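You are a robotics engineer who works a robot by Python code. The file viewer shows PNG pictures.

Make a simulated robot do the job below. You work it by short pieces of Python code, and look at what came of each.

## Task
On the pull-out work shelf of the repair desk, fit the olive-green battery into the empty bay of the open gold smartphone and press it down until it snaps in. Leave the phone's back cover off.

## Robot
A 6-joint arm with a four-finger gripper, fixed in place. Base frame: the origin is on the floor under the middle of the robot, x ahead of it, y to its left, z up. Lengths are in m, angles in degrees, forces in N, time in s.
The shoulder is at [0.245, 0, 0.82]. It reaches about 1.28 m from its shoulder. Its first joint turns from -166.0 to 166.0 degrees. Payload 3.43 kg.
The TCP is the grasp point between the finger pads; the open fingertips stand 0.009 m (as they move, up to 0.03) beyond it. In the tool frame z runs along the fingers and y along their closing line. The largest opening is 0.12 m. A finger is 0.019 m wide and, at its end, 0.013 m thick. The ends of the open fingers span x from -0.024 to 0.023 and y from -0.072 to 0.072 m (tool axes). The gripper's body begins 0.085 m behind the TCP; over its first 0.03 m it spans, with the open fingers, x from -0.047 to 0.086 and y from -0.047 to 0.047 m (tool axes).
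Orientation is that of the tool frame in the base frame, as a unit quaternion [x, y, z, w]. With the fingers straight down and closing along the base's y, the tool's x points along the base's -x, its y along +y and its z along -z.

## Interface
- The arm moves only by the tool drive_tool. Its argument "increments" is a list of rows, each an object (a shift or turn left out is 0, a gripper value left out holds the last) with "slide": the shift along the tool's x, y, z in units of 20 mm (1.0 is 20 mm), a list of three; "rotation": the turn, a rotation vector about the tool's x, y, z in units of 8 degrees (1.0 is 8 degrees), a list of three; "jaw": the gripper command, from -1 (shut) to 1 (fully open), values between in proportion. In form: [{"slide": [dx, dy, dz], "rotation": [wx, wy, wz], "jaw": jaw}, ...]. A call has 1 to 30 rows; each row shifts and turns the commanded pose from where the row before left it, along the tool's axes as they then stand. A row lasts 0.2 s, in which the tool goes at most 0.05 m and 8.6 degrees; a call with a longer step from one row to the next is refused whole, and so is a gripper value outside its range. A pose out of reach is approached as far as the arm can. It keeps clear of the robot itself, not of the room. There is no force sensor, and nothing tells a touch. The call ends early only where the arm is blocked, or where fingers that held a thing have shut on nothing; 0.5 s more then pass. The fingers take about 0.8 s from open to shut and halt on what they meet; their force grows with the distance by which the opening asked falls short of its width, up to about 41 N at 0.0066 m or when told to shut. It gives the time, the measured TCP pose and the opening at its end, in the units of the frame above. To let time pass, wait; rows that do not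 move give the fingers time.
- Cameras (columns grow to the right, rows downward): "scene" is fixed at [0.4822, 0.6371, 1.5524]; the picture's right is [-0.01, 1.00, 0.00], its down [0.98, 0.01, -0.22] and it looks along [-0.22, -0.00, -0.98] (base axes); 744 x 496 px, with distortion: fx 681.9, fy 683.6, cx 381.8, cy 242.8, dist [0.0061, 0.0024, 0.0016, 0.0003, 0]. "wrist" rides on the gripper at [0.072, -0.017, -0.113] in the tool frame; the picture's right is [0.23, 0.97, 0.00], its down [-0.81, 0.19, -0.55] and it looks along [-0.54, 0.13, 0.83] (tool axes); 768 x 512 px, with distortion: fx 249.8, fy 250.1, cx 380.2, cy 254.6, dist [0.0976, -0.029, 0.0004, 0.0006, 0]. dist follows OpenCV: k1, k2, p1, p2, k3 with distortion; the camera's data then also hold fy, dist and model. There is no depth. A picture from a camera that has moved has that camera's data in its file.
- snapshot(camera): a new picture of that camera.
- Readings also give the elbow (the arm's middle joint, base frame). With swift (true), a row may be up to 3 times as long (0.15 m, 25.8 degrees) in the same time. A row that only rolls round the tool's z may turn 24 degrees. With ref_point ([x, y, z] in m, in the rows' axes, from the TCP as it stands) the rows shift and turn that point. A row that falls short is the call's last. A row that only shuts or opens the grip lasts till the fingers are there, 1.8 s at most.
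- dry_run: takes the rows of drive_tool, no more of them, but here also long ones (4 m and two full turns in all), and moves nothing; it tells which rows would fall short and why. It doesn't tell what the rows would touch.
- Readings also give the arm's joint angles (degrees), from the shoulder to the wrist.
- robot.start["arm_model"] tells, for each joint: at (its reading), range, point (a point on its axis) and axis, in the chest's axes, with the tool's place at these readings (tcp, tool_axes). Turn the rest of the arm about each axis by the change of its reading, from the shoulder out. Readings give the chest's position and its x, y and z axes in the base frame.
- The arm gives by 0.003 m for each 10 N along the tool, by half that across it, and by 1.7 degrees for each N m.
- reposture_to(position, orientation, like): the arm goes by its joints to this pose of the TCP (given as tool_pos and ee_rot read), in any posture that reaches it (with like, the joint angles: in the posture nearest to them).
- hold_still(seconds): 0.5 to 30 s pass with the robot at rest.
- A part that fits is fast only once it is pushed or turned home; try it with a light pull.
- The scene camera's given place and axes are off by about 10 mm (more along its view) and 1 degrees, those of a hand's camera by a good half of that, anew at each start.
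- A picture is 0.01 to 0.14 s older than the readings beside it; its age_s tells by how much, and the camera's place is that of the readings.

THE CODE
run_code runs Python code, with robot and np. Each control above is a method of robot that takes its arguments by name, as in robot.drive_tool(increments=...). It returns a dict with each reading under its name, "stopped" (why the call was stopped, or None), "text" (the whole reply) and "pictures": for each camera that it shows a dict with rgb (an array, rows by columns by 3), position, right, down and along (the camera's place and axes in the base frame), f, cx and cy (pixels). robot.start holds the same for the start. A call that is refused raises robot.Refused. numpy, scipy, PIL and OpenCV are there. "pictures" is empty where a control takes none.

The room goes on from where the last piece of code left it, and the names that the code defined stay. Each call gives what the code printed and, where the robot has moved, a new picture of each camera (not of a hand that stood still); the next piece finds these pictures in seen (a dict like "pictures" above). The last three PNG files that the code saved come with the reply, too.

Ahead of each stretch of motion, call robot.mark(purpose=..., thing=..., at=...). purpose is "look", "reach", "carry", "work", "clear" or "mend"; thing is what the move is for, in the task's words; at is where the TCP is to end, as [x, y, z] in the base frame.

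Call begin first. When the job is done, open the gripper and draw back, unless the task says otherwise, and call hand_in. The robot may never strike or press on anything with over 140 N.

Request:
begin()

```text
The code runs in /workdir/runs/start0.
clock: 0.0
tool_pos: [0.2697, 0.3732, 0.9522]
ee_rot: [0.0, 1.0, 0.002, -0.001]
gripper_width: 0.1194
joint angles: [-88.6, -18.7, 0.0, 102.1, -0.6, 89.8, 88.5]
elbow: [0.2387, -0.1605, 1.2915]
chest position: [0.2564, -0.0002, 0.8173]
chest axes: [[0.9999, 0.0, -0.0132], [0.0, 1.0, 0.0], [0.0132, 0.0, 0.9999]]
at 0 s; pictures: scene, wrist
```

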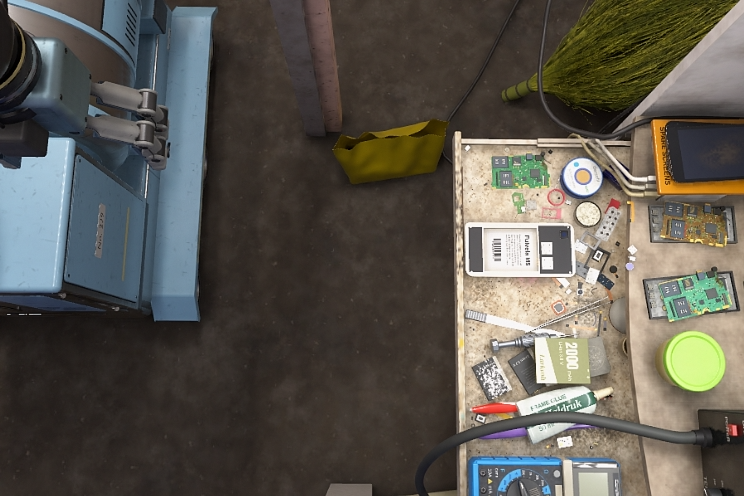

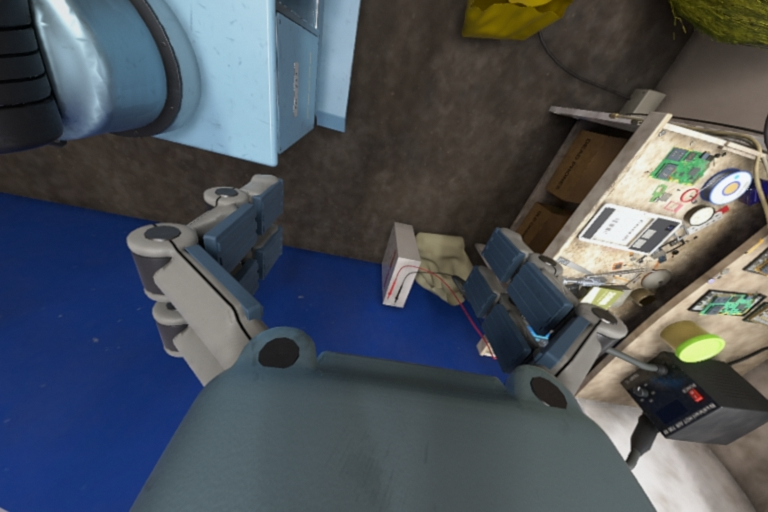

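```python
import cv2, json
from PIL import Image
s=robot.start
print({k:v for k,v in s.items() if k not in('pictures',)})
for k,p in s['pictures'].items():
    print(k,{a:b for a,b in p.items() if a!='rgb'})
def crop(img,x0,y0,x1,y1,sc,name):
    c=Image.fromarray(img[y0:y1,x0:x1]).resize(((x1-x0)*sc,(y1-y0)*sc),Image.BICUBIC); c.save(name)
sc=s['pictures']['scene']['rgb']; wr=s['pictures']['wrist']['rgb']
crop(sc,450,190,620,310,7,'a.png')
crop(sc,460,300,630,430,7,'b.png')
crop(wr,540,150,740,340,5,'c.png')
```

```text
{'stopped': None, 'text': 'clock: 0.0\ntool_pos: [0.2697, 0.3732, 0.9522]\nee_rot: [0.0, 1.0, 0.002, -0.001]\ngripper_width: 0.1194\njoint angles: [-88.6, -18.7, 0.0, 102.1, -0.6, 89.8, 88.5]\nelbow: [0.2387, -0.1605, 1.2915]\nchest position: [0.2564, -0.0002, 0.8173]\nchest axes: [[0.9999, 0.0, -0.0132], [0.0, 1.0, 0.0], [0.0132, 0.0, 0.9999]]', 'clock': 0.0, 'tool_pos': [0.2697, 0.3732, 0.9522], 'ee_rot': [0.0, 1.0, 0.002, -0.001], 'gripper_width': 0.1194, 'joint angles': [-88.6, -18.7, 0.0, 102.1, -0.6, 89.8, 88.5], 'elbow': [0.2387, -0.1605, 1.2915], 'chest position': [0.2564, -0.0002, 0.8173], 'chest axes': [[0.9999, 0.0, -0.0132], [0.0, 1.0, 0.0], [0.0132, 0.0, 0.9999]], 'arm_model': {'at': [-88.57, -18.75, 0.0, 102.08, -0.64, 89.83, 88.52], 'range': [[-164.0, 164.0], [-52.0, 84.0], [0.0, 0.0], [28.0, 167.0], [-164.0, 164.0], [-115.0, 115.0], [-172.0, 172.0]], 'point': [[-0.0087, 0.0, -0.1566], [-0.0109, 0.0, 0.0034], [-0.0139, -0.048, 0.1449], [-0.0211, -0.1601, 0.4751], [-0.0091, 0.2718, 0.3828], [-0.0066, 0.3718, 0.3828], [-0.005, 0.3719, 0.3178]], 'axis': [[0.0132, 0.0, -0.9999], [0.0, 0.0, 0.0], [0.0, 0.0, 0.0], [0.0, 0.0, 0.0], [0.025, 0.9997, 0.0003], [-0.9994, 0.025, -0.0244], [0.0245, 0.0027, -0.9997]], 'slides': [False, False, False, False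, False, False, False], 'tcp': [-0.0006, 0.3724, 0.1399], 'tool_axes': [[-0.9997, -0.0008, -0.0245], [-0.0009, 1.0, 0.0027], [0.0245, 0.0027, -0.9997]]}}
scene {'position': array([0.4822, 0.6371, 1.5524]), 'right': array([-0.0059,  1.    ,  0.    ]), 'down': array([ 0.9765,  0.0057, -0.2153]), 'along': array([-0.2153, -0.0013, -0.9766]), 'f': 681.9, 'cx': 381.8, 'cy': 242.8, 'fy': 683.6, 'dist': array([0.0061, 0.0024, 0.0016, 0.0003, 0.    ]), 'model': 'radial', 'age_s': 0.099}
wrist {'position': array([0.1991, 0.3545, 1.0686]), 'right': array([-0.2319,  0.9727,  0.0035]), 'down': array([0.812 , 0.1917, 0.5512]), 'along': array([ 0.5355,  0.1307, -0.8343]), 'f': 249.8, 'cx': 380.2, 'cy': 254.6, 'fy': 250.1, 'dist': array([ 0.0976, -0.029 ,  0.0004,  0.0006,  0.    ]), 'model': 'radial', 'age_s': 0.089}
at 0 s; pictures: a.png, b.png, c.png
```

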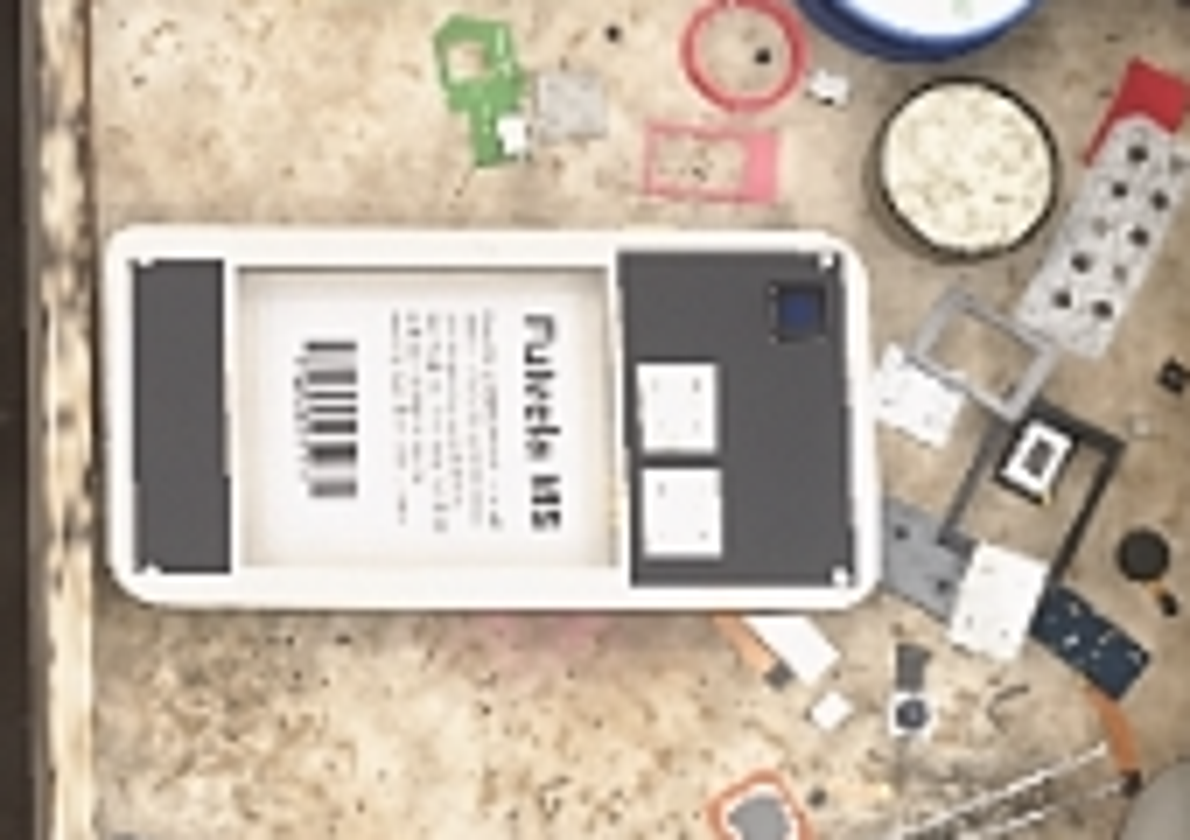

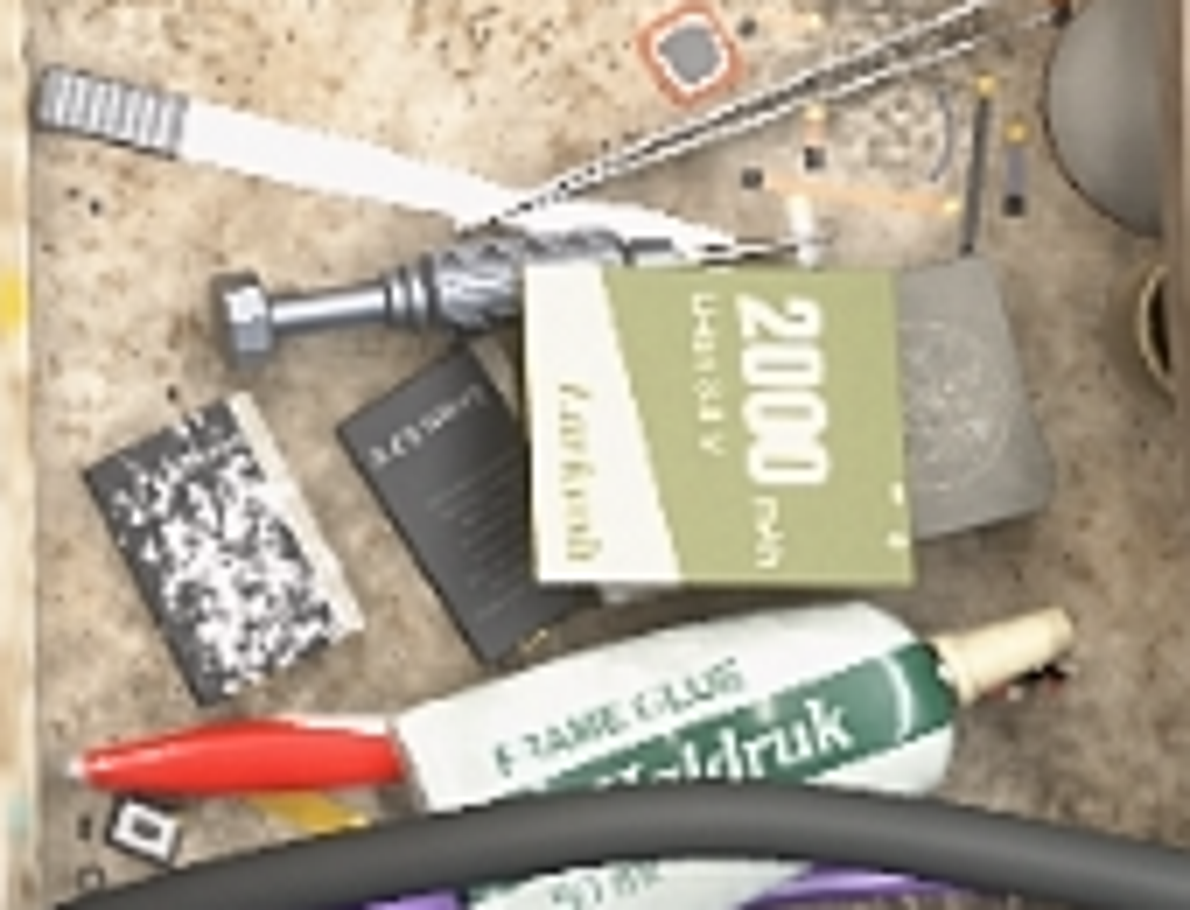

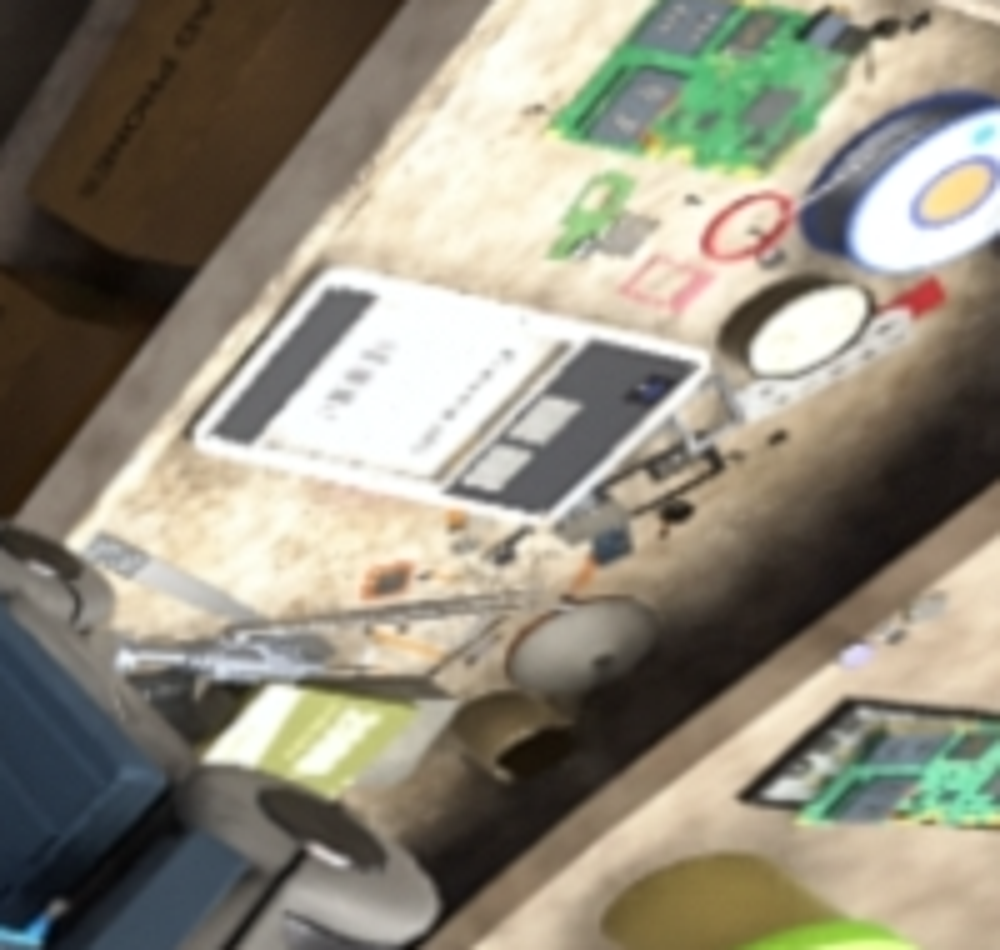

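```python
from scipy.spatial.transform import Rotation as Rot
def K(p): return np.array([[p['f'],0,p['cx']],[0,p['fy'],p['cy']],[0,0,1.]])
def Rc(p): return np.array([p['right'],p['down'],p['along']]).T
def ray(p,uv):
    n=cv2.undistortPointsIter(np.array([[uv]],float),K(p),np.array(p['dist']),None,None,(3,100,1e-9))[0,0]
    d=Rc(p)@np.array([n[0],n[1],1]); return np.array(p['position']),d/np.linalg.norm(d)
def onz(p,uv,z):
    o,d=ray(p,uv); return o+d*(z-o[2])/d[2]
def proj(p,X):
    X=np.atleast_2d(X).astype(float); c=(X-p['position'])@Rc(p)
    return cv2.projectPoints(c,np.zeros(3),np.zeros(3),K(p),np.array(p['dist']))[0][:,0]
def tri(*obs):
    A=np.zeros((3,3));b=np.zeros(3);rs=[]
    for p,uv in obs:
        o,d=ray(p,uv);M=np.eye(3)-np.outer(d,d);A+=M;b+=M@o;rs.append((o,M))
    X=np.linalg.solve(A,b); return X,[float(np.linalg.norm(M@(X-o))) for o,M in rs]
np.set_printoptions(precision=4,suppress=True)
S0=s['pictures']['scene'];W0=s['pictures']['wrist']
A=lambda x,y:(450+x/7-.5,190+y/7-.5)
B=lambda x,y:(460+x/7-.5,300+y/7-.5)
C=lambda x,y:(540+x/5-.5,150+y/5-.5)
for n,a,c in [('cam',A(797,310),C(652,388)),('sim1',A(678,407),C(545,420)),('sim2',A(682,512),C(498,467)),('barcode',A(330,418),C(360,378)),('ring',A(743,52),C(747,226)),('pot',A(965,166),C(810,328)),('2000',B(782,390),C(338,733)),('batt corner',B(893,268),C(418,703)),('batt c2',B(524,266),C(272,686)),('orange',B(690,55),C(388,580)),('darkcorner',A(632,585),C(447,492)),('dk2',A(133,572),C(212,432))]:
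    print(n,*tri((S0,a),(W0,c)))
print('lid',tri((S0,(694,361)),(W0,(700,348))))
print('pcb',tri((S0,(692,296)),(W0,(728,304))))
print('switch',tri((S0,(733,431)),(W0,(696,396))))
print('plug',tri((S0,(708,437)),(W0,(662,370))))
crop(sc,400,90,744,496,3,'a.png')
crop(wr,480,80,768,480,3,'c.png')
```

```text
cam [0.2825 0.8715 0.6773] [0.007306197484474592, 0.007306197484474787]
sim1 [0.3006 0.8485 0.677 ] [0.006814591429970035, 0.006814591429970158]
sim2 [0.3201 0.8485 0.6763] [0.006466311949555352, 0.006466311949555482]
barcode [0.3016 0.7842 0.6729] [0.006197844301437278, 0.0061978443014373925]
ring [0.2302 0.8666 0.6671] [0.008073537762947563, 0.008073537762947735]
pot [0.2539 0.9058 0.674 ] [0.007582678018540291, 0.007582678018540364]
2000 [0.4366 0.873  0.6826] [0.003821324218567572, 0.0038213242185676215]
batt corner [0.4161 0.8939 0.6808] [0.005499951041779067, 0.00549995104177896]
batt c2 [0.4164 0.8253 0.6902] [0.004901666165894047, 0.0049016661658940735]
orange [0.3759 0.8635 0.6637] [0.005668151425993, 0.005668151425992937]
darkcorner [0.3331 0.8389 0.6766] [0.005552811789605508, 0.005552811789605382]
dk2 [0.3302 0.7467 0.677 ] [0.0043831524736573785, 0.004383152473657414]
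lid (array([0.448 , 0.9864, 0.7703]), [0.004992463283514583, 0.0049924632835147125])
pcb (array([0.3707, 1.0065, 0.7353]), [0.006221232811788807, 0.006221232811788779])
switch (array([0.5207, 1.0011, 0.813 ]), [0.0042254255060275876, 0.004225425506027458])
plug (array([0.5302, 0.9995, 0.7582]), [0.004436667051379521, 0.00443666705137945])
at 0 s; pictures: a.png, c.png
```

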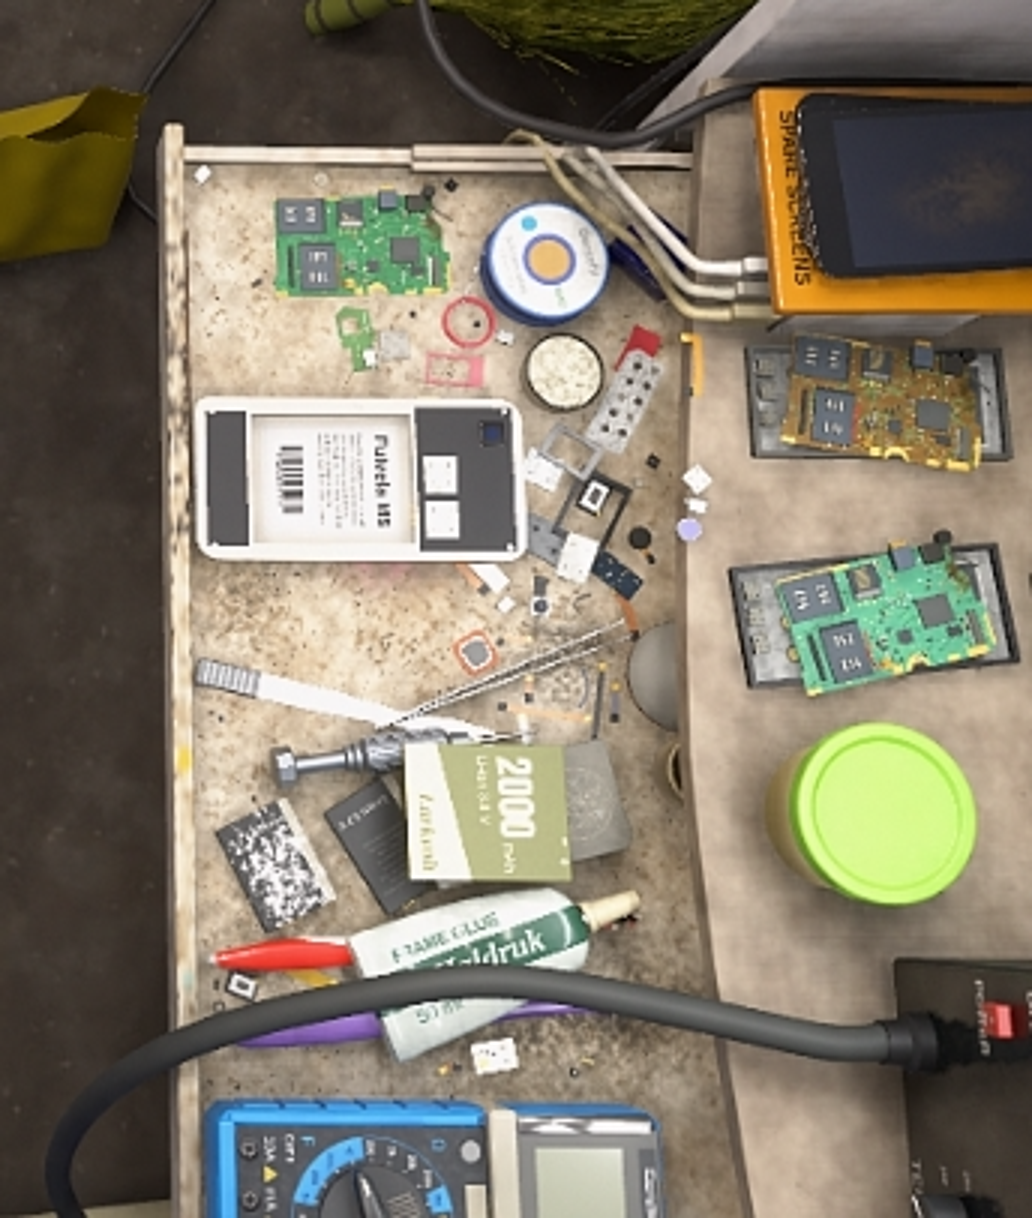

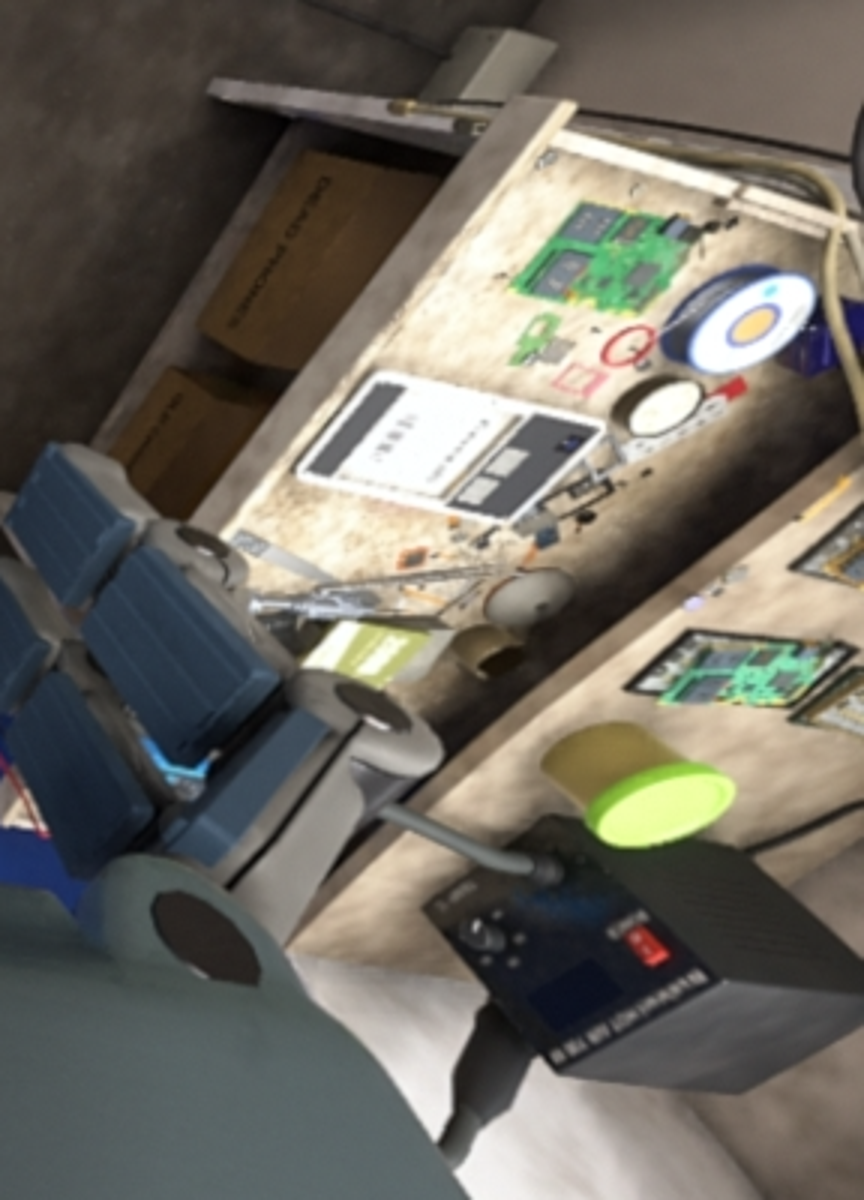

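```python
from scipy.spatial.transform import Slerp
state={'p':np.array(s['tool_pos']),'R':Rot.from_quat(s['ee_rot'])}
def Rdown(yaw=0,tilt=0):
    R0=Rot.from_matrix(np.array([[0,-1,0],[-1,0,0],[0,0,-1.]]).T)
    return Rot.from_euler('z',yaw,degrees=True)*Rot.from_euler('x',tilt,degrees=True)*R0
def jaw(w): return float(np.clip(w/0.12*2-1,-1,1))
def rows_from(poses,jaws=None):
    p,R=state['p'],state['R'];rows=[]
    for i,(q,Q) in enumerate(poses):
        r={'slide':(R.inv().apply(q-p)/0.02).tolist(),'rotation':((R.inv()*Q).as_rotvec(degrees=True)/8).tolist()}
        if jaws is not None and jaws[i] is not None: r['jaw']=jaws[i]
        rows.append(r);p,R=q,Q
    return rows
def line(q,Q,n,p=None,R=None,ease=True):
    p=state['p'] if p is None else p;R=state['R'] if R is None else R
    t=np.arange(1,n+1)/n
    if ease: t=0.4*t+0.6*(1-np.cos(np.pi*t))/2
    sl=Slerp([0,1],Rot.concatenate([R,Q]))
    return [(p+(np.array(q)-p)*u,sl(min(u,1))) for u in t]
log=[]
def run(poses,jaws=None):
    r=robot.drive_tool(increments=rows_from(poses,jaws))
    state['p'],state['R']=np.array(poses[-1][0]),poses[-1][1]
    print(r['text']); print('stopped',r['stopped'],'err mm',(np.array(r['tool_pos'])-state['p'])*1e3,'deg',(Rot.from_quat(r['ee_rot'])*state['R'].inv()).as_rotvec(degrees=True))
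    log.append(r); return r
P=line([0.36,0.82,0.82],Rdown(0),16)
print(robot.dry_run(increments=rows_from(P+[(np.array([0.44,0.86,0.71]),Rdown(0)),(np.array([0.30,0.80,0.70]),Rdown(0))]))['text'])
Rt=Rot.from_quat(s['ee_rot'])
camR=Rt.inv().as_matrix()@Rc(W0);camp=Rt.inv().apply(W0['position']-np.array(s['tool_pos']));print(camR,camp)
def wcam(p,R):
    d=dict(W0);M=R.as_matrix()@camR;d.update(position=np.array(p)+R.apply(camp),right=M[:,0],down=M[:,1],along=M[:,2]);return d
pts=[[0.275,0.765,0.677],[0.33,0.765,0.677],[0.275,0.835,0.677],[0.33,0.835,0.677],[0.416,0.825,0.685],[0.47,0.825,0.685],[0.416,0.894,0.685],[0.47,0.894,0.685]]
print(proj(wcam([0.36,0.82,0.82],Rdown()),pts))
```

```text
every row is in reach
[[ 0.2319 -0.8109 -0.5372]
 [ 0.9727  0.1939  0.1274]
 [ 0.0009 -0.5521  0.8337]] [ 0.0708 -0.0182 -0.1163]
[[485.4588 134.8181]
 [428.5626 120.0038]
 [454.294  205.4237]
 [405.7131 194.4072]
 [324.3408 167.1525]
 [265.2197 151.9732]
 [317.825  229.1023]
 [266.9638 218.4659]]
at 0 s; pictures: scene, wrist
```

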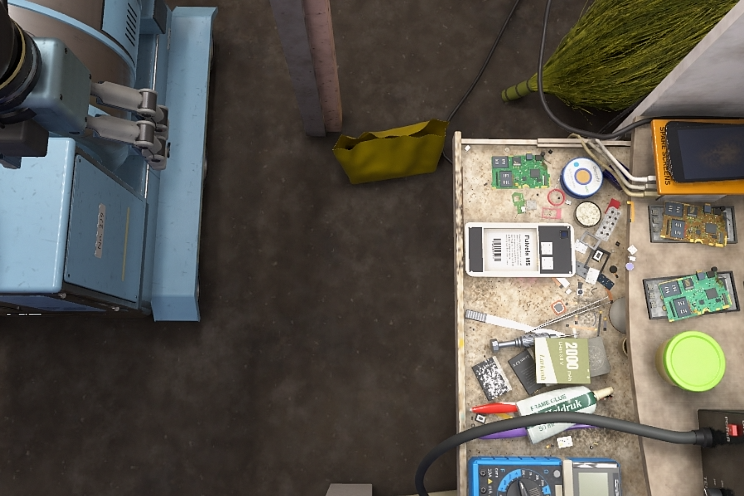

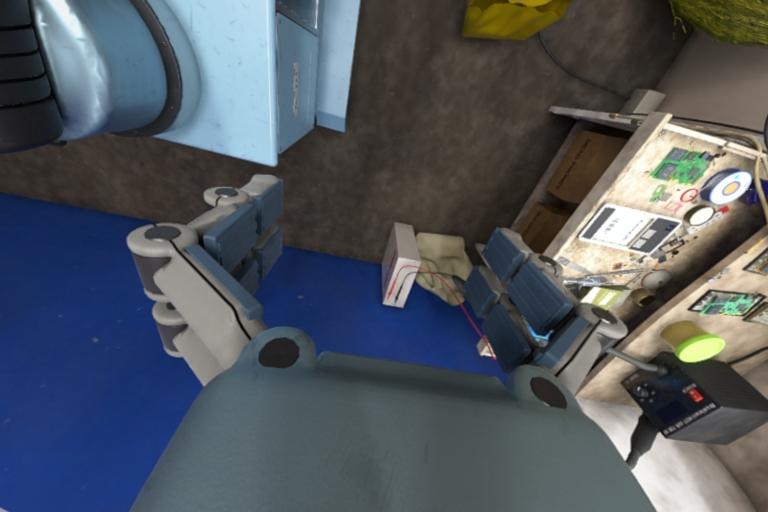

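```python
S0b=seen['scene'];W0b=seen['wrist']
S0s=[robot.snapshot(camera='scene')['pictures']['scene']['rgb'] for _ in range(4)]
robot.mark(purpose='reach',thing='olive-green battery',at=[0.355,0.80,0.81])
P=line([0.355,0.80,0.81],Rdown(0),16)
r1=run(P,[jaw(0.12-(0.045)*min(1,(i+1)/12)) for i in range(16)])
```

```text
clock: 4.3
tool_pos: [0.3534, 0.7984, 0.8111]
ee_rot: [0.708, -0.706, 0.0, 0.002]
gripper_width: 0.0749
joint angles: [-83.2, 36.3, 0.0, 111.6, -0.6, 90.1, -7.0]
elbow: [0.2793, 0.2956, 1.2191]
joints allow a turn about the tool's z of: [180.0, -160.0]
chest position: [0.2563, -0.0002, 0.8173]
chest axes: [[0.9999, 0.0, -0.0132], [0.0, 1.0, -0.0001], [0.0132, 0.0001, 0.9999]]
stopped None err mm [-1.6 -1.6  1.1] deg [-0.1621  0.1621  0.1621]
at 4 s; pictures: scene, wrist
```

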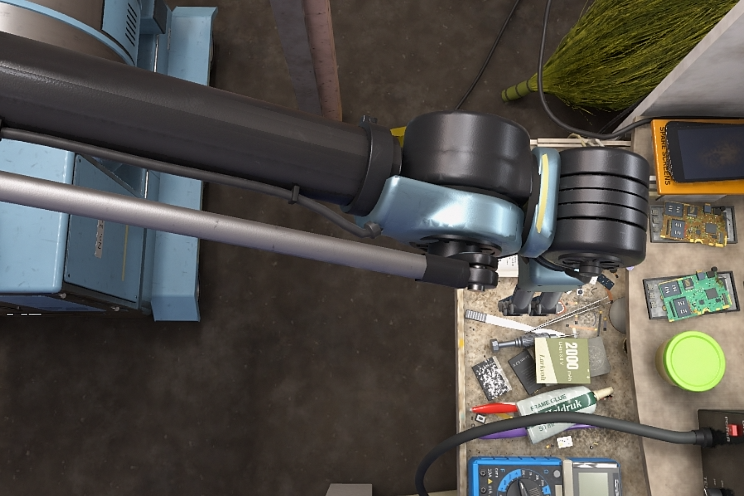

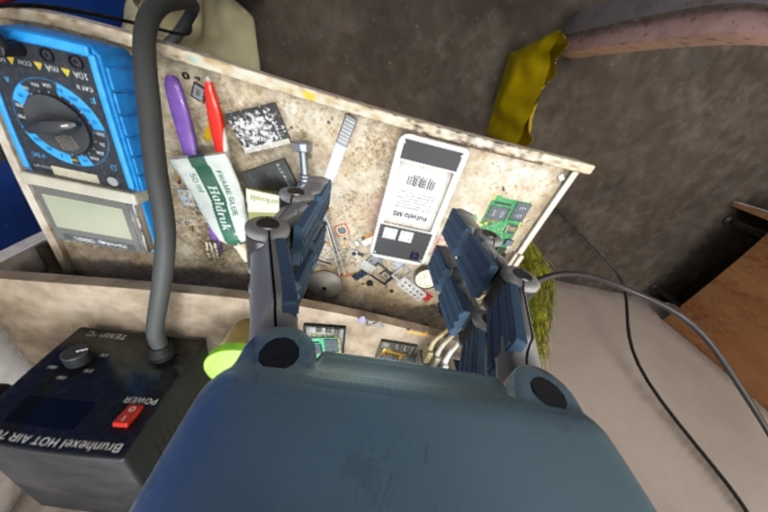

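```python
def avg(cam,n=4):
    rs=[robot.snapshot(camera=cam) for _ in range(n)]
    p=dict(rs[-1]['pictures'][cam]);p['rgb']=np.mean([r['pictures'][cam]['rgb'] for r in rs],0).round().astype(np.uint8)
    p['tp']=np.array(rs[-1].get('tool_pos',log[-1]['tool_pos']));p['tq']=rs[-1].get('ee_rot',log[-1]['ee_rot']);print(rs[-1]['text'])
    return p
W1=avg('wrist');S1=avg('scene',2)
S0=dict(S0);S0['rgb']=np.mean(S0s+[S0b['rgb'],sc],0).round().astype(np.uint8)
print({a:b for a,b in W1.items() if a!='rgb'})
crop(W1['rgb'],340,120,500,290,6,'a.png')
crop(W1['rgb'],160,70,360,270,5,'b.png')
crop(S1['rgb'],480,240,600,330,8,'c.png')
```

```text
taken
taken
{'position': array([0.3727, 0.727 , 0.9255]), 'right': array([-0.9722, -0.2344,  0.0044]), 'down': array([-0.1931,  0.8117,  0.5512]), 'along': array([-0.1328,  0.535 , -0.8344]), 'f': 249.8, 'cx': 380.2, 'cy': 254.6, 'fy': 250.1, 'dist': array([ 0.0976, -0.029 ,  0.0004,  0.0006,  0.    ]), 'model': 'radial', 'age_s': 0.073, 'tp': array([0.3534, 0.7984, 0.8111]), 'tq': [0.708, -0.706, 0.0, 0.002]}
at 4 s; pictures: a.png, b.png, c.png
```

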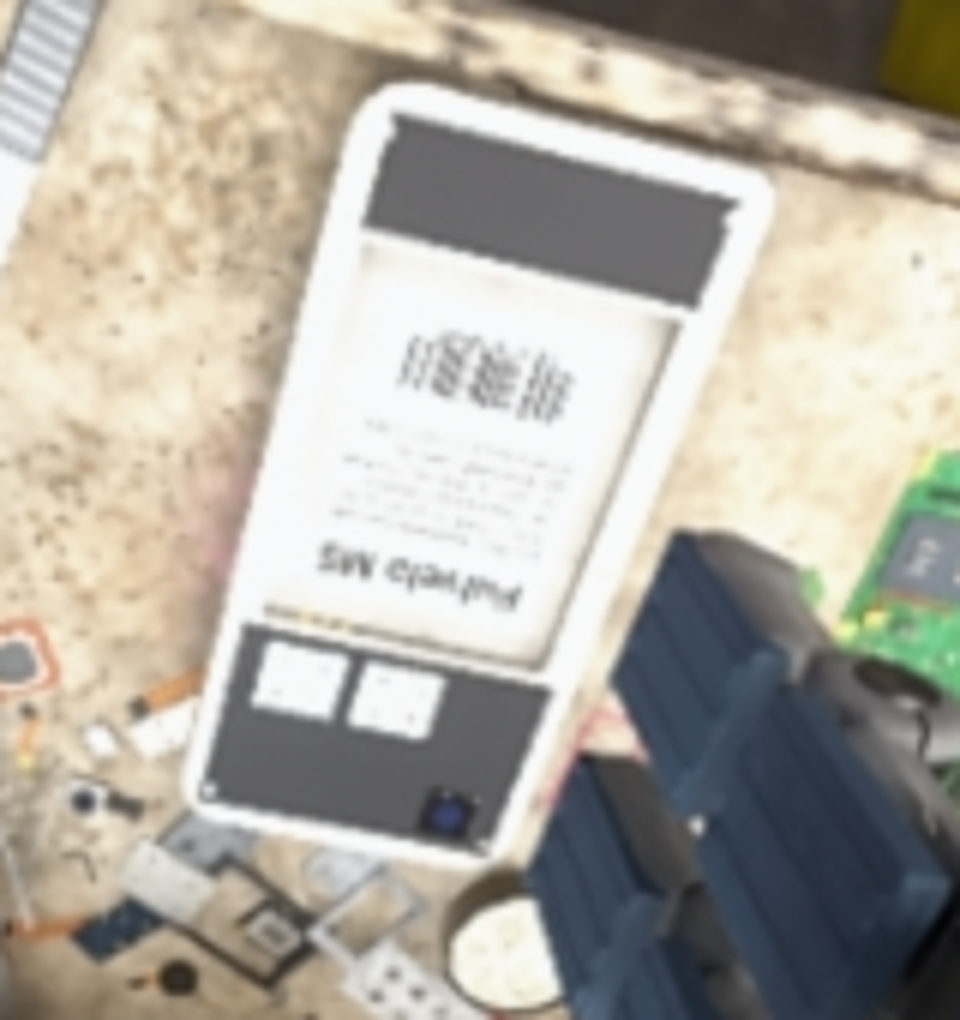

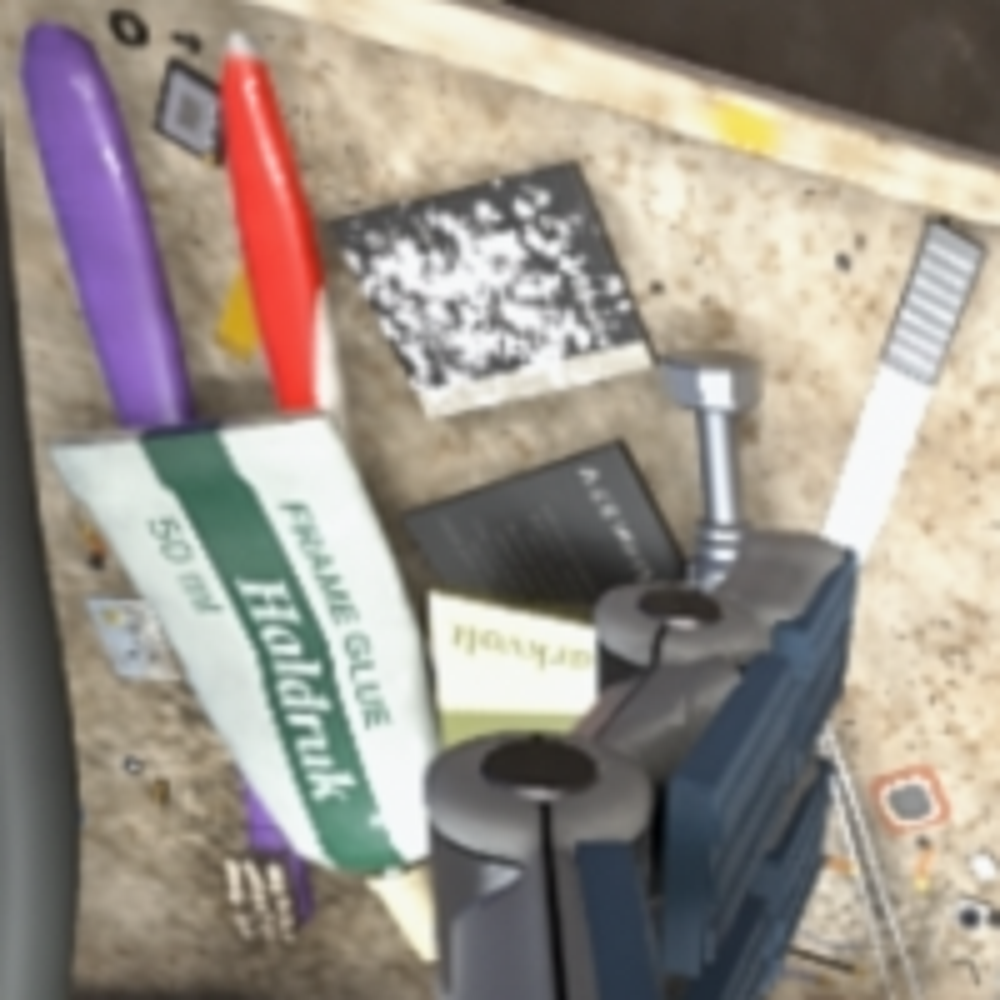

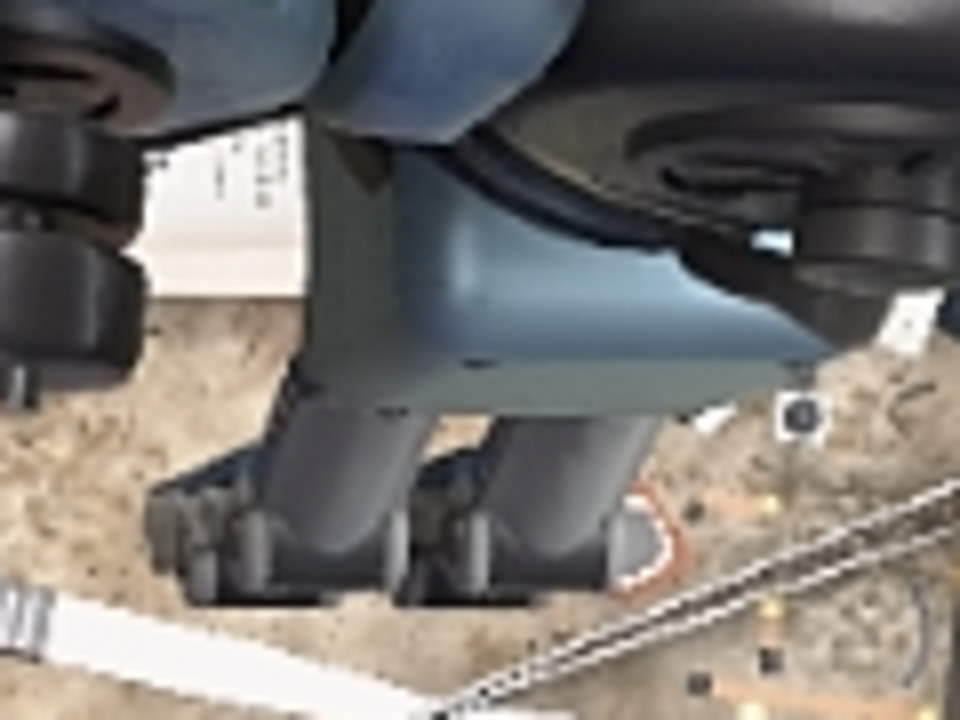

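```python
hs=np.array([(420,490),(425,465),(445,445),(480,430),(520,421),(560,418),(600,422),(640,430),(680,437),(705,437)],float)
hw=np.array([(152,10),(144,40),(147,100),(154,160),(163,220),(164,260),(157,310),(158,345)],float)
dens=lambda a:np.concatenate([np.linspace(a[i],a[i+1],20) for i in range(len(a)-1)])
for u in hw:
    b=min((tri((S0,v),(W1,u)) for v in dens(hs)),key=lambda t:t[1][0]);print(u,b[0],round(b[1][0],4))
def ortho(p,z,x0,x1,y0,y1,res):
    xs=np.arange(x0,x1,res);ys=np.arange(y0,y1,res);X,Y=np.meshgrid(xs,ys,indexing='ij')
    uv=proj(p,np.c_[X.ravel(),Y.ravel(),np.full(X.size,z)]).reshape(*X.shape,2).astype(np.float32)
    return cv2.remap(p['rgb'],uv[...,0],uv[...,1],cv2.INTER_CUBIC),uv
D=lambda x,y:(340+x/6-.5,120+y/6-.5)
E=lambda x,y:(160+x/5-.5,70+y/5-.5)
for n,a,c,d in [('cam',A(797,310),C(652,388),D(448,815)),('sim1',A(678,407),C(545,420),D(396,700)),('sim2',A(682,512),C(498,467),D(299,682)),('orange',B(690,55),C(388,580),E(908,800))]:
    print(n,*tri((S0,a),(W1,d)),*tri((W0,c),(W1,d)))
print('batt',tri((S0,B(538,582)),(W1,E(430,590))))
o1,_=ortho(S0,0.665,0.15,0.6,0.7,0.95,0.0005);o2,_=ortho(W1,0.665,0.15,0.6,0.7,0.95,0.0005);o3,_=ortho(W0,0.665,0.15,0.6,0.7,0.95,0.0005)
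Image.fromarray(np.hstack([o1,o2,o3])).save('a.png')
```

```text
[152.  10.] [0.5388 0.7271 0.669 ] 0.0005
[144.  40.] [0.5287 0.7443 0.6978] 0.0005
[147. 100.] [0.5179 0.7747 0.7225] 0.0002
[154. 160.] [0.5108 0.8068 0.7391] 0.0005
[163. 220.] [0.5083 0.8479 0.7481] 0.0002
[164. 260.] [0.5113 0.8822 0.7529] 0.0002
[157. 310.] [0.5207 0.933  0.7607] 0.0
[158. 345.] [0.5263 0.9775 0.7639] 0.0001
cam [0.2844 0.8768 0.6768] [0.008926043742110845, 0.008926043742110886] [0.2906 0.8846 0.6642] [0.0013938041325249743, 0.0013938041325247189]
sim1 [0.3049 0.8501 0.6867] [0.00837606540687849, 0.008376065406878483] [0.3088 0.8613 0.6636] [0.0012888641555945876, 0.0012888641555944874]
sim2 [0.3264 0.845  0.7004] [0.007469478799579256, 0.0074694787995793245] [0.3286 0.8623 0.6624] [0.0014484259667378071, 0.0014484259667379902]
orange [0.3789 0.8557 0.6966] [0.004380734986526568, 0.0043807349865265174] [0.3857 0.8785 0.6489] [0.0013113039894349949, 0.0013113039894350103]
batt (array([0.4675, 0.8249, 0.7086]), [0.0008526074589630715, 0.0008526074589632181])
at 4 s; pictures: a.png
```

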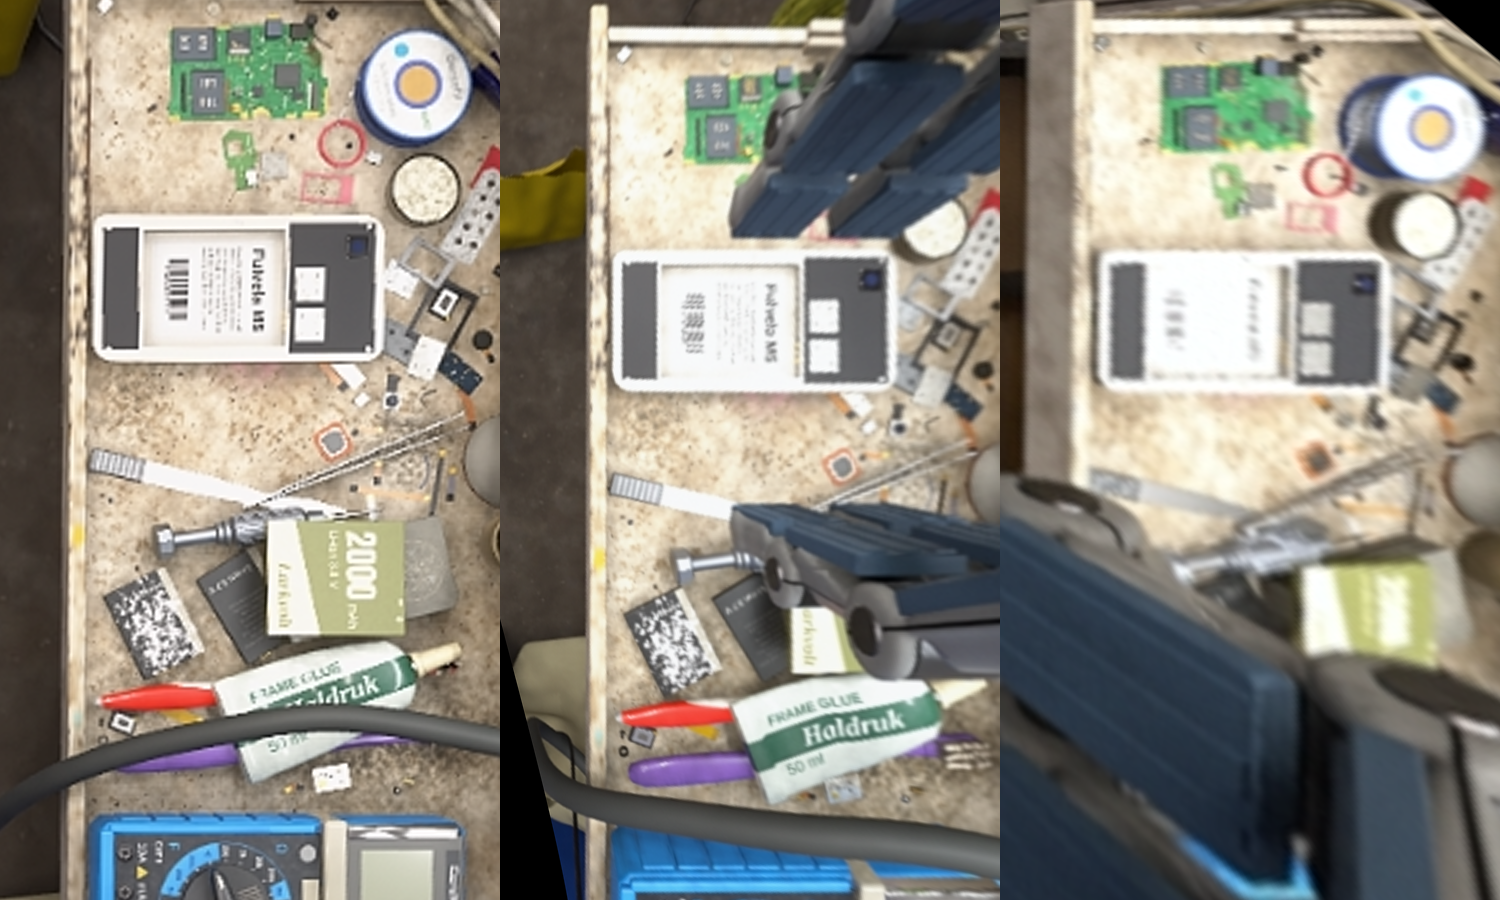

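```python
from scipy.optimize import least_squares
from scipy.sparse import lil_matrix
def gray(a): return cv2.cvtColor(a,cv2.COLOR_RGB2GRAY).astype(np.float32)
def adj(p,x):
    # x: 3 shifts (camera axes, m), 3 turns (camera axes, rad)
    d=dict(p);M0=Rc(p);u,_,v=np.linalg.svd(M0);M0=u@v;M=M0@Rot.from_rotvec(x[3:6]).as_matrix()
    d.update(position=p['position']+M0@x[:3],right=M[:,0],down=M[:,1],along=M[:,2]);return d
def patch(p,X,h,res):
    g=np.arange(-h,h+1)*res;a,b=np.meshgrid(g,g,indexing='ij')
    uv=proj(p,np.c_[X[0]+a.ravel(),X[1]+b.ravel(),np.full(a.size,X[2])]).reshape(*a.shape,2).astype(np.float32)
    return cv2.remap(p['rgb'].astype(np.float32),uv[...,0],uv[...,1],cv2.INTER_CUBIC)
def match(pa,pb,X,off=(0,0,0),h=14,sr=14,res=0.0005,bl=1.0):
    t=cv2.GaussianBlur(patch(pa,X,h,res),(0,0),bl);Y=X+np.array(off);im=cv2.GaussianBlur(patch(pb,Y,h+sr,res),(0,0),bl)
    m=cv2.matchTemplate(im,t,cv2.TM_CCOEFF_NORMED);i,j=np.unravel_index(m.argmax(),m.shape)
    if min(i,j)==0 or max(i,j)==2*sr: return None,0
    f=lambda a,b,c:0.5*(a-c)/(a-2*b+c)
    di=i-sr+f(m[i-1,j],m[i,j],m[i+1,j]);dj=j-sr+f(m[i,j-1],m[i,j],m[i,j+1])
    return proj(pb,Y+np.array([di*res,dj*res,0]))[0],m[i,j]
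mask=np.zeros(sc.shape[:2],np.uint8);mask[140:494,456:630]=255
feat=cv2.goodFeaturesToTrack(gray(S0['rgb']),260,0.01,7,mask=mask,blockSize=7)[:,0].astype(float)
views={'S0':S0,'W0':W0,'W1':W1}
tracks=[]
for u in feat:
    X=onz(S0,u,0.665);t={'S0':u}
    for k,off in(('W1',(0.017,0.008,0)),('W0',(0.016,0.001,0))):
        v,c=match(S0,views[k],X,off,sr=20,bl=1.5)
        if c>0.85:t[k]=v
    if 'W1' in t: tracks.append((X+[0.017,0.008,0],t))
print(len(tracks),sum('W0' in t for _,t in tracks))
def BA(tracks,views,x0=None,sig={'S0':0.25,'W0':0.4}):
    wk=[k for k in views if k[0]=='W'];nc=12+6*len(wk)
    def cams(x):
        c={k:adj(views[k],x[:6]) for k in views if k[0]=='S'}
        for i,k in enumerate(wk): c[k]=adj(views[k],x[6:12]+x[12+6*i:18+6*i])
        return c
    idx={k:[i for i,(X,t) in enumerate(tracks) if k in t] for k in views};idx={k:v for k,v in idx.items() if v}
    uv={k:np.array([tracks[i][1][k] for i in idx[k]]) for k in idx}
    pri=np.r_[[.01,.01,.02],[.017]*3,[.004]*3,[.008]*3,np.tile([.0003]*3+[.001]*3,len(wk))]
    def fun(x):
        c=cams(x);X=x[nc:].reshape(-1,3);out=[x[:nc]/pri]
        for k in idx:
            e=(proj(c[k],X[idx[k]])-uv[k])/sig.get(k,0.3);n2=(e**2).sum(1,keepdims=True)+1e-12
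            out.append((e*np.sqrt(2*np.log1p(n2/2)/n2)).ravel())
        return np.concatenate(out)
    x=np.zeros(nc)
    if x0 is not None:x[:len(x0)]=x0
    x=np.r_[x,np.ravel([X for X,t in tracks])]
    J=lil_matrix((len(fun(x)),len(x)),dtype=int);J[:,:nc]=1;r=nc
    for k in idx:
        for i in idx[k]: J[r:r+2,nc+3*i:nc+3*i+3]=1;r+=2
    from scipy.optimize._numdiff import approx_derivative,group_columns
    J=J.tocsr();g=group_columns(J);lam=1e-4;f=fun(x)
    for it in range(80):
        Jm=approx_derivative(fun,x,method='2-point',abs_step=1e-7,sparsity=(J,g));H=(Jm.T@Jm).toarray();gr=Jm.T@f
        for _ in range(10):
            dx=-np.linalg.solve(H+lam*np.diag(np.diag(H)),gr);f2=fun(x+dx)
            if f2@f2<f@f:break
            lam*=5
        imp=f@f-f2@f2
        if imp>0:x=x+dx;f=f2;lam/=5
        if imp<1e-3 and it>5:break
    sd=np.sqrt(np.diag(np.linalg.inv(H)));c=cams(x);X=x[nc:].reshape(-1,3)
    print('it',it,'cost',f@f,len(f)-len(x),'\nscene',x[:6],'\nwrist',x[6:12],'\nsd',sd[6:12],'pt sd',np.median(sd[nc:].reshape(-1,3),0))
    for k in idx:print(k,len(idx[k]),np.median(np.linalg.norm(proj(c[k],X[idx[k]])-uv[k],axis=1)))
    return x[:nc],c,X
xc,cams,Xs=BA(tracks,views,np.r_[0.008,0.017,0.,0,0,0])
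print('batt',tri((cams['S0'],B(538,582)),(cams['W1'],E(430,590))))
print('batt2',tri((cams['S0'],B(893,268)),(cams['W0'],C(418,703))))
print('sim',tri((cams['S0'],A(682,512)),(cams['W0'],C(498,467)),(cams['W1'],D(299,682))))
print(np.percentile(Xs[:,2],[10,25,50,75,90]))
for u in hw:
    b=min((tri((cams['S0'],v),(cams['W1'],u)) for v in dens(hs)),key=lambda t:t[1][0]);print(u,b[0],round(b[1][0],4))
```

```text
114 33
it 33 cost 160.23294588133209 180 
scene [ 0.0037  0.002   0.0099 -0.0186  0.007  -0.0043] 
wrist [-0.0025 -0.0025 -0.0022 -0.0057  0.0022 -0.0018] 
sd [0.0027 0.0028 0.0035 0.0037 0.004  0.0055] pt sd [0.0026 0.0027 0.0051]
S0 114 0.0520042512078944
W0 33 0.20489465211158714
W1 114 0.0641311163673577
batt (array([0.483 , 0.8392, 0.6784]), [0.00029224552508110127, 0.0002922455250808975])
batt2 (array([0.4265, 0.9083, 0.6687]), [3.575038394111375e-05, 3.5750383941316946e-05])
sim (array([0.329 , 0.8633, 0.661 ]), [0.0002545703845019161, 0.00018312060274177592, 0.0003139854580292365])
[0.6498 0.6512 0.6552 0.6598 0.6648]
[152.  10.] [0.5663 0.7259 0.6303] 0.0001
[144.  40.] [0.5514 0.7449 0.6684] 0.0004
[147. 100.] [0.5356 0.778  0.7016] 0.0005
[154. 160.] [0.5262 0.8136 0.7223] 0.0001
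[163. 220.] [0.5226 0.8574 0.7334] 0.0001
[164. 260.] [0.5255 0.8943 0.7392] 0.0002
[157. 310.] [0.5357 0.9499 0.7477] 0.0003
[158. 345.] [0.5401 0.9953 0.7532] 0.0001
at 4 s; pictures: none, as the robot has not moved
```

```python
def toolcam(x):
    d=dict(W0);d.update(position=camp,right=camR[:,0],down=camR[:,1],along=camR[:,2]);return adj(d,x[6:12])
TC=toolcam(xc)
def onax(p,uv,ax,v):
    o,d=ray(p,uv);return o+d*(v-o[ax])/d[ax]
for n,uv in [('knuckle out',E(427,790)),('knuckle c',E(540,765)),('kn2 out',E(595,625)),('kn2 c',E(680,607)),('tipL in',E(858,552)),('tipL out',E(745,535)),('tipR in',D(672,532)),('tipR out',D(760,545))]:
    print(n,onax(TC,uv,0,0.023))
print(onax(TC,E(858,552),1,-0.0375),onax(TC,D(672,532),1,0.0375),onax(TC,D(612,675),1,0.0375),onax(TC,D(578,757),1,0.0375),onax(TC,D(527,872),1,0.0375))
crop(W1['rgb'],230,160,400,370,5,'a.png');crop(W1['rgb'],400,190,570,400,5,'b.png')
```

```text
knuckle out [ 0.023  -0.0566 -0.0395]
knuckle c [ 0.023  -0.0516 -0.0332]
kn2 out [ 0.023  -0.0559 -0.0077]
kn2 c [ 0.023  -0.0508  0.0005]
tipL in [ 0.023  -0.0382  0.0272]
tipL out [ 0.023  -0.0501  0.0238]
tipR in [0.023  0.0355 0.0272]
tipR out [0.023  0.0456 0.0291]
[ 0.0252 -0.0375  0.021 ] [0.0213 0.0375 0.0321] [0.0041 0.0375 0.0315] [-0.0066  0.0375  0.031 ] [-0.0238  0.0375  0.0314]
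at 4 s; pictures: a.png, b.png
```

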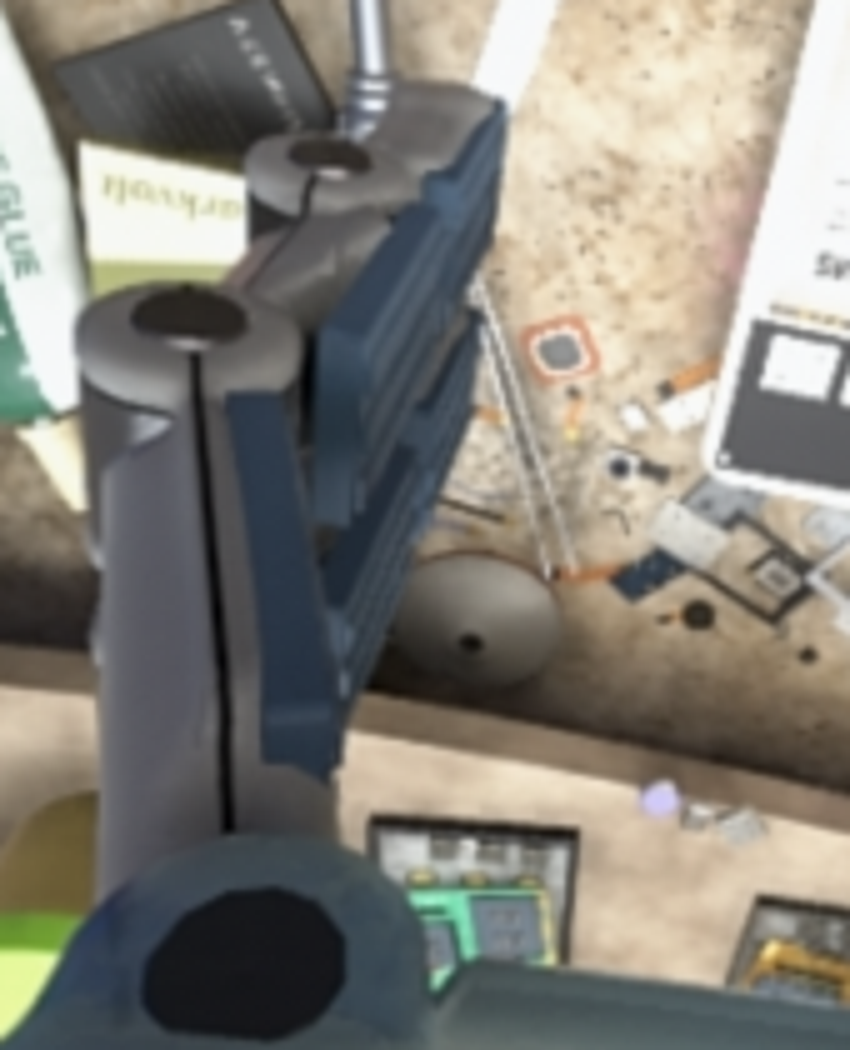

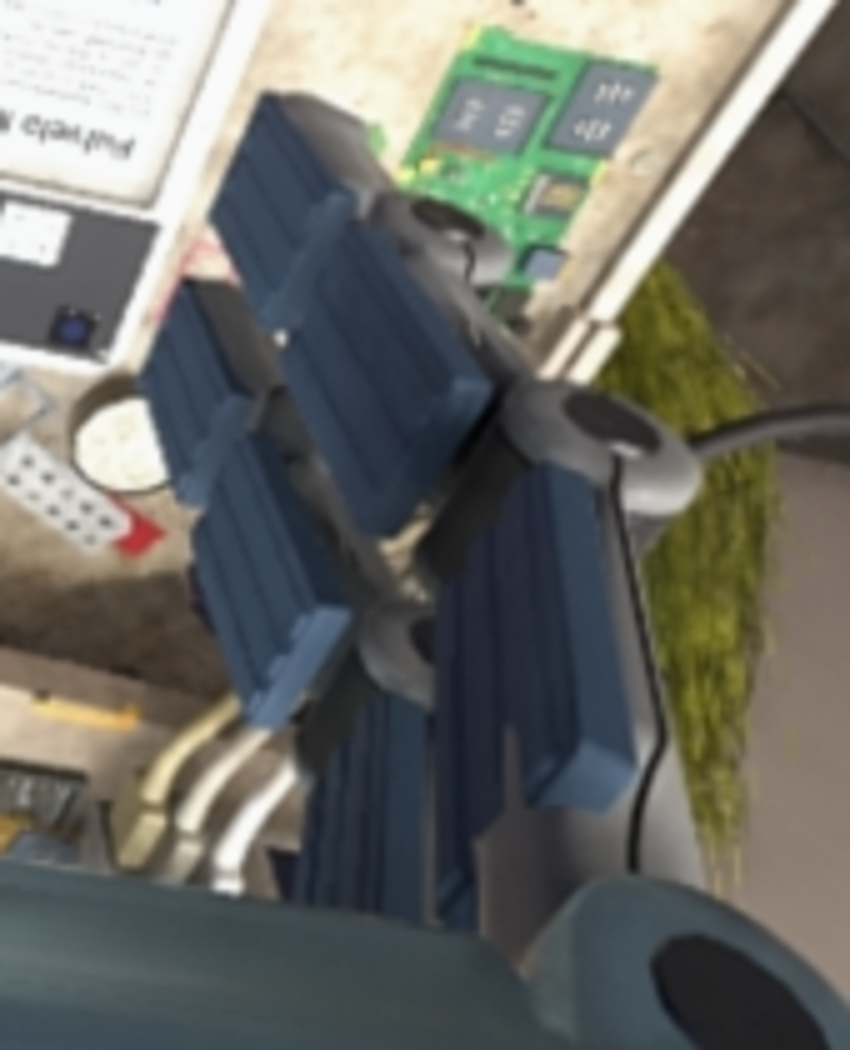

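```python
robot.mark(purpose='reach',thing='olive-green battery',at=[0.453,0.866,0.752])
P=line([0.453,0.866,0.752],Rdown(0),8)
r2=run(P,[jaw(0.068)]*8)
W2=avg('wrist');S2=avg('scene',2)
crop(W2['rgb'],280,120,460,290,6,'a.png')
```

```text
clock: 6.3
tool_pos: [0.4513, 0.8657, 0.752]
ee_rot: [0.708, -0.706, 0.003, 0.0]
gripper_width: 0.0678
joint angles: [-77.4, 48.3, 0.0, 109.9, -1.0, 90.0, -12.8]
elbow: [0.3282, 0.3595, 1.1513]
joints allow a turn about the tool's z of: [180.0, -150.0]
chest position: [0.2563, -0.0002, 0.8173]
chest axes: [[0.9999, 0.0, -0.0133], [0.0, 1.0, -0.0001], [0.0133, 0.0001, 0.9999]]
stopped None err mm [-1.7 -0.3  0. ] deg [-0.2431 -0.2431  0.1621]
taken
taken
at 6 s; pictures: scene, wrist, a.png
```

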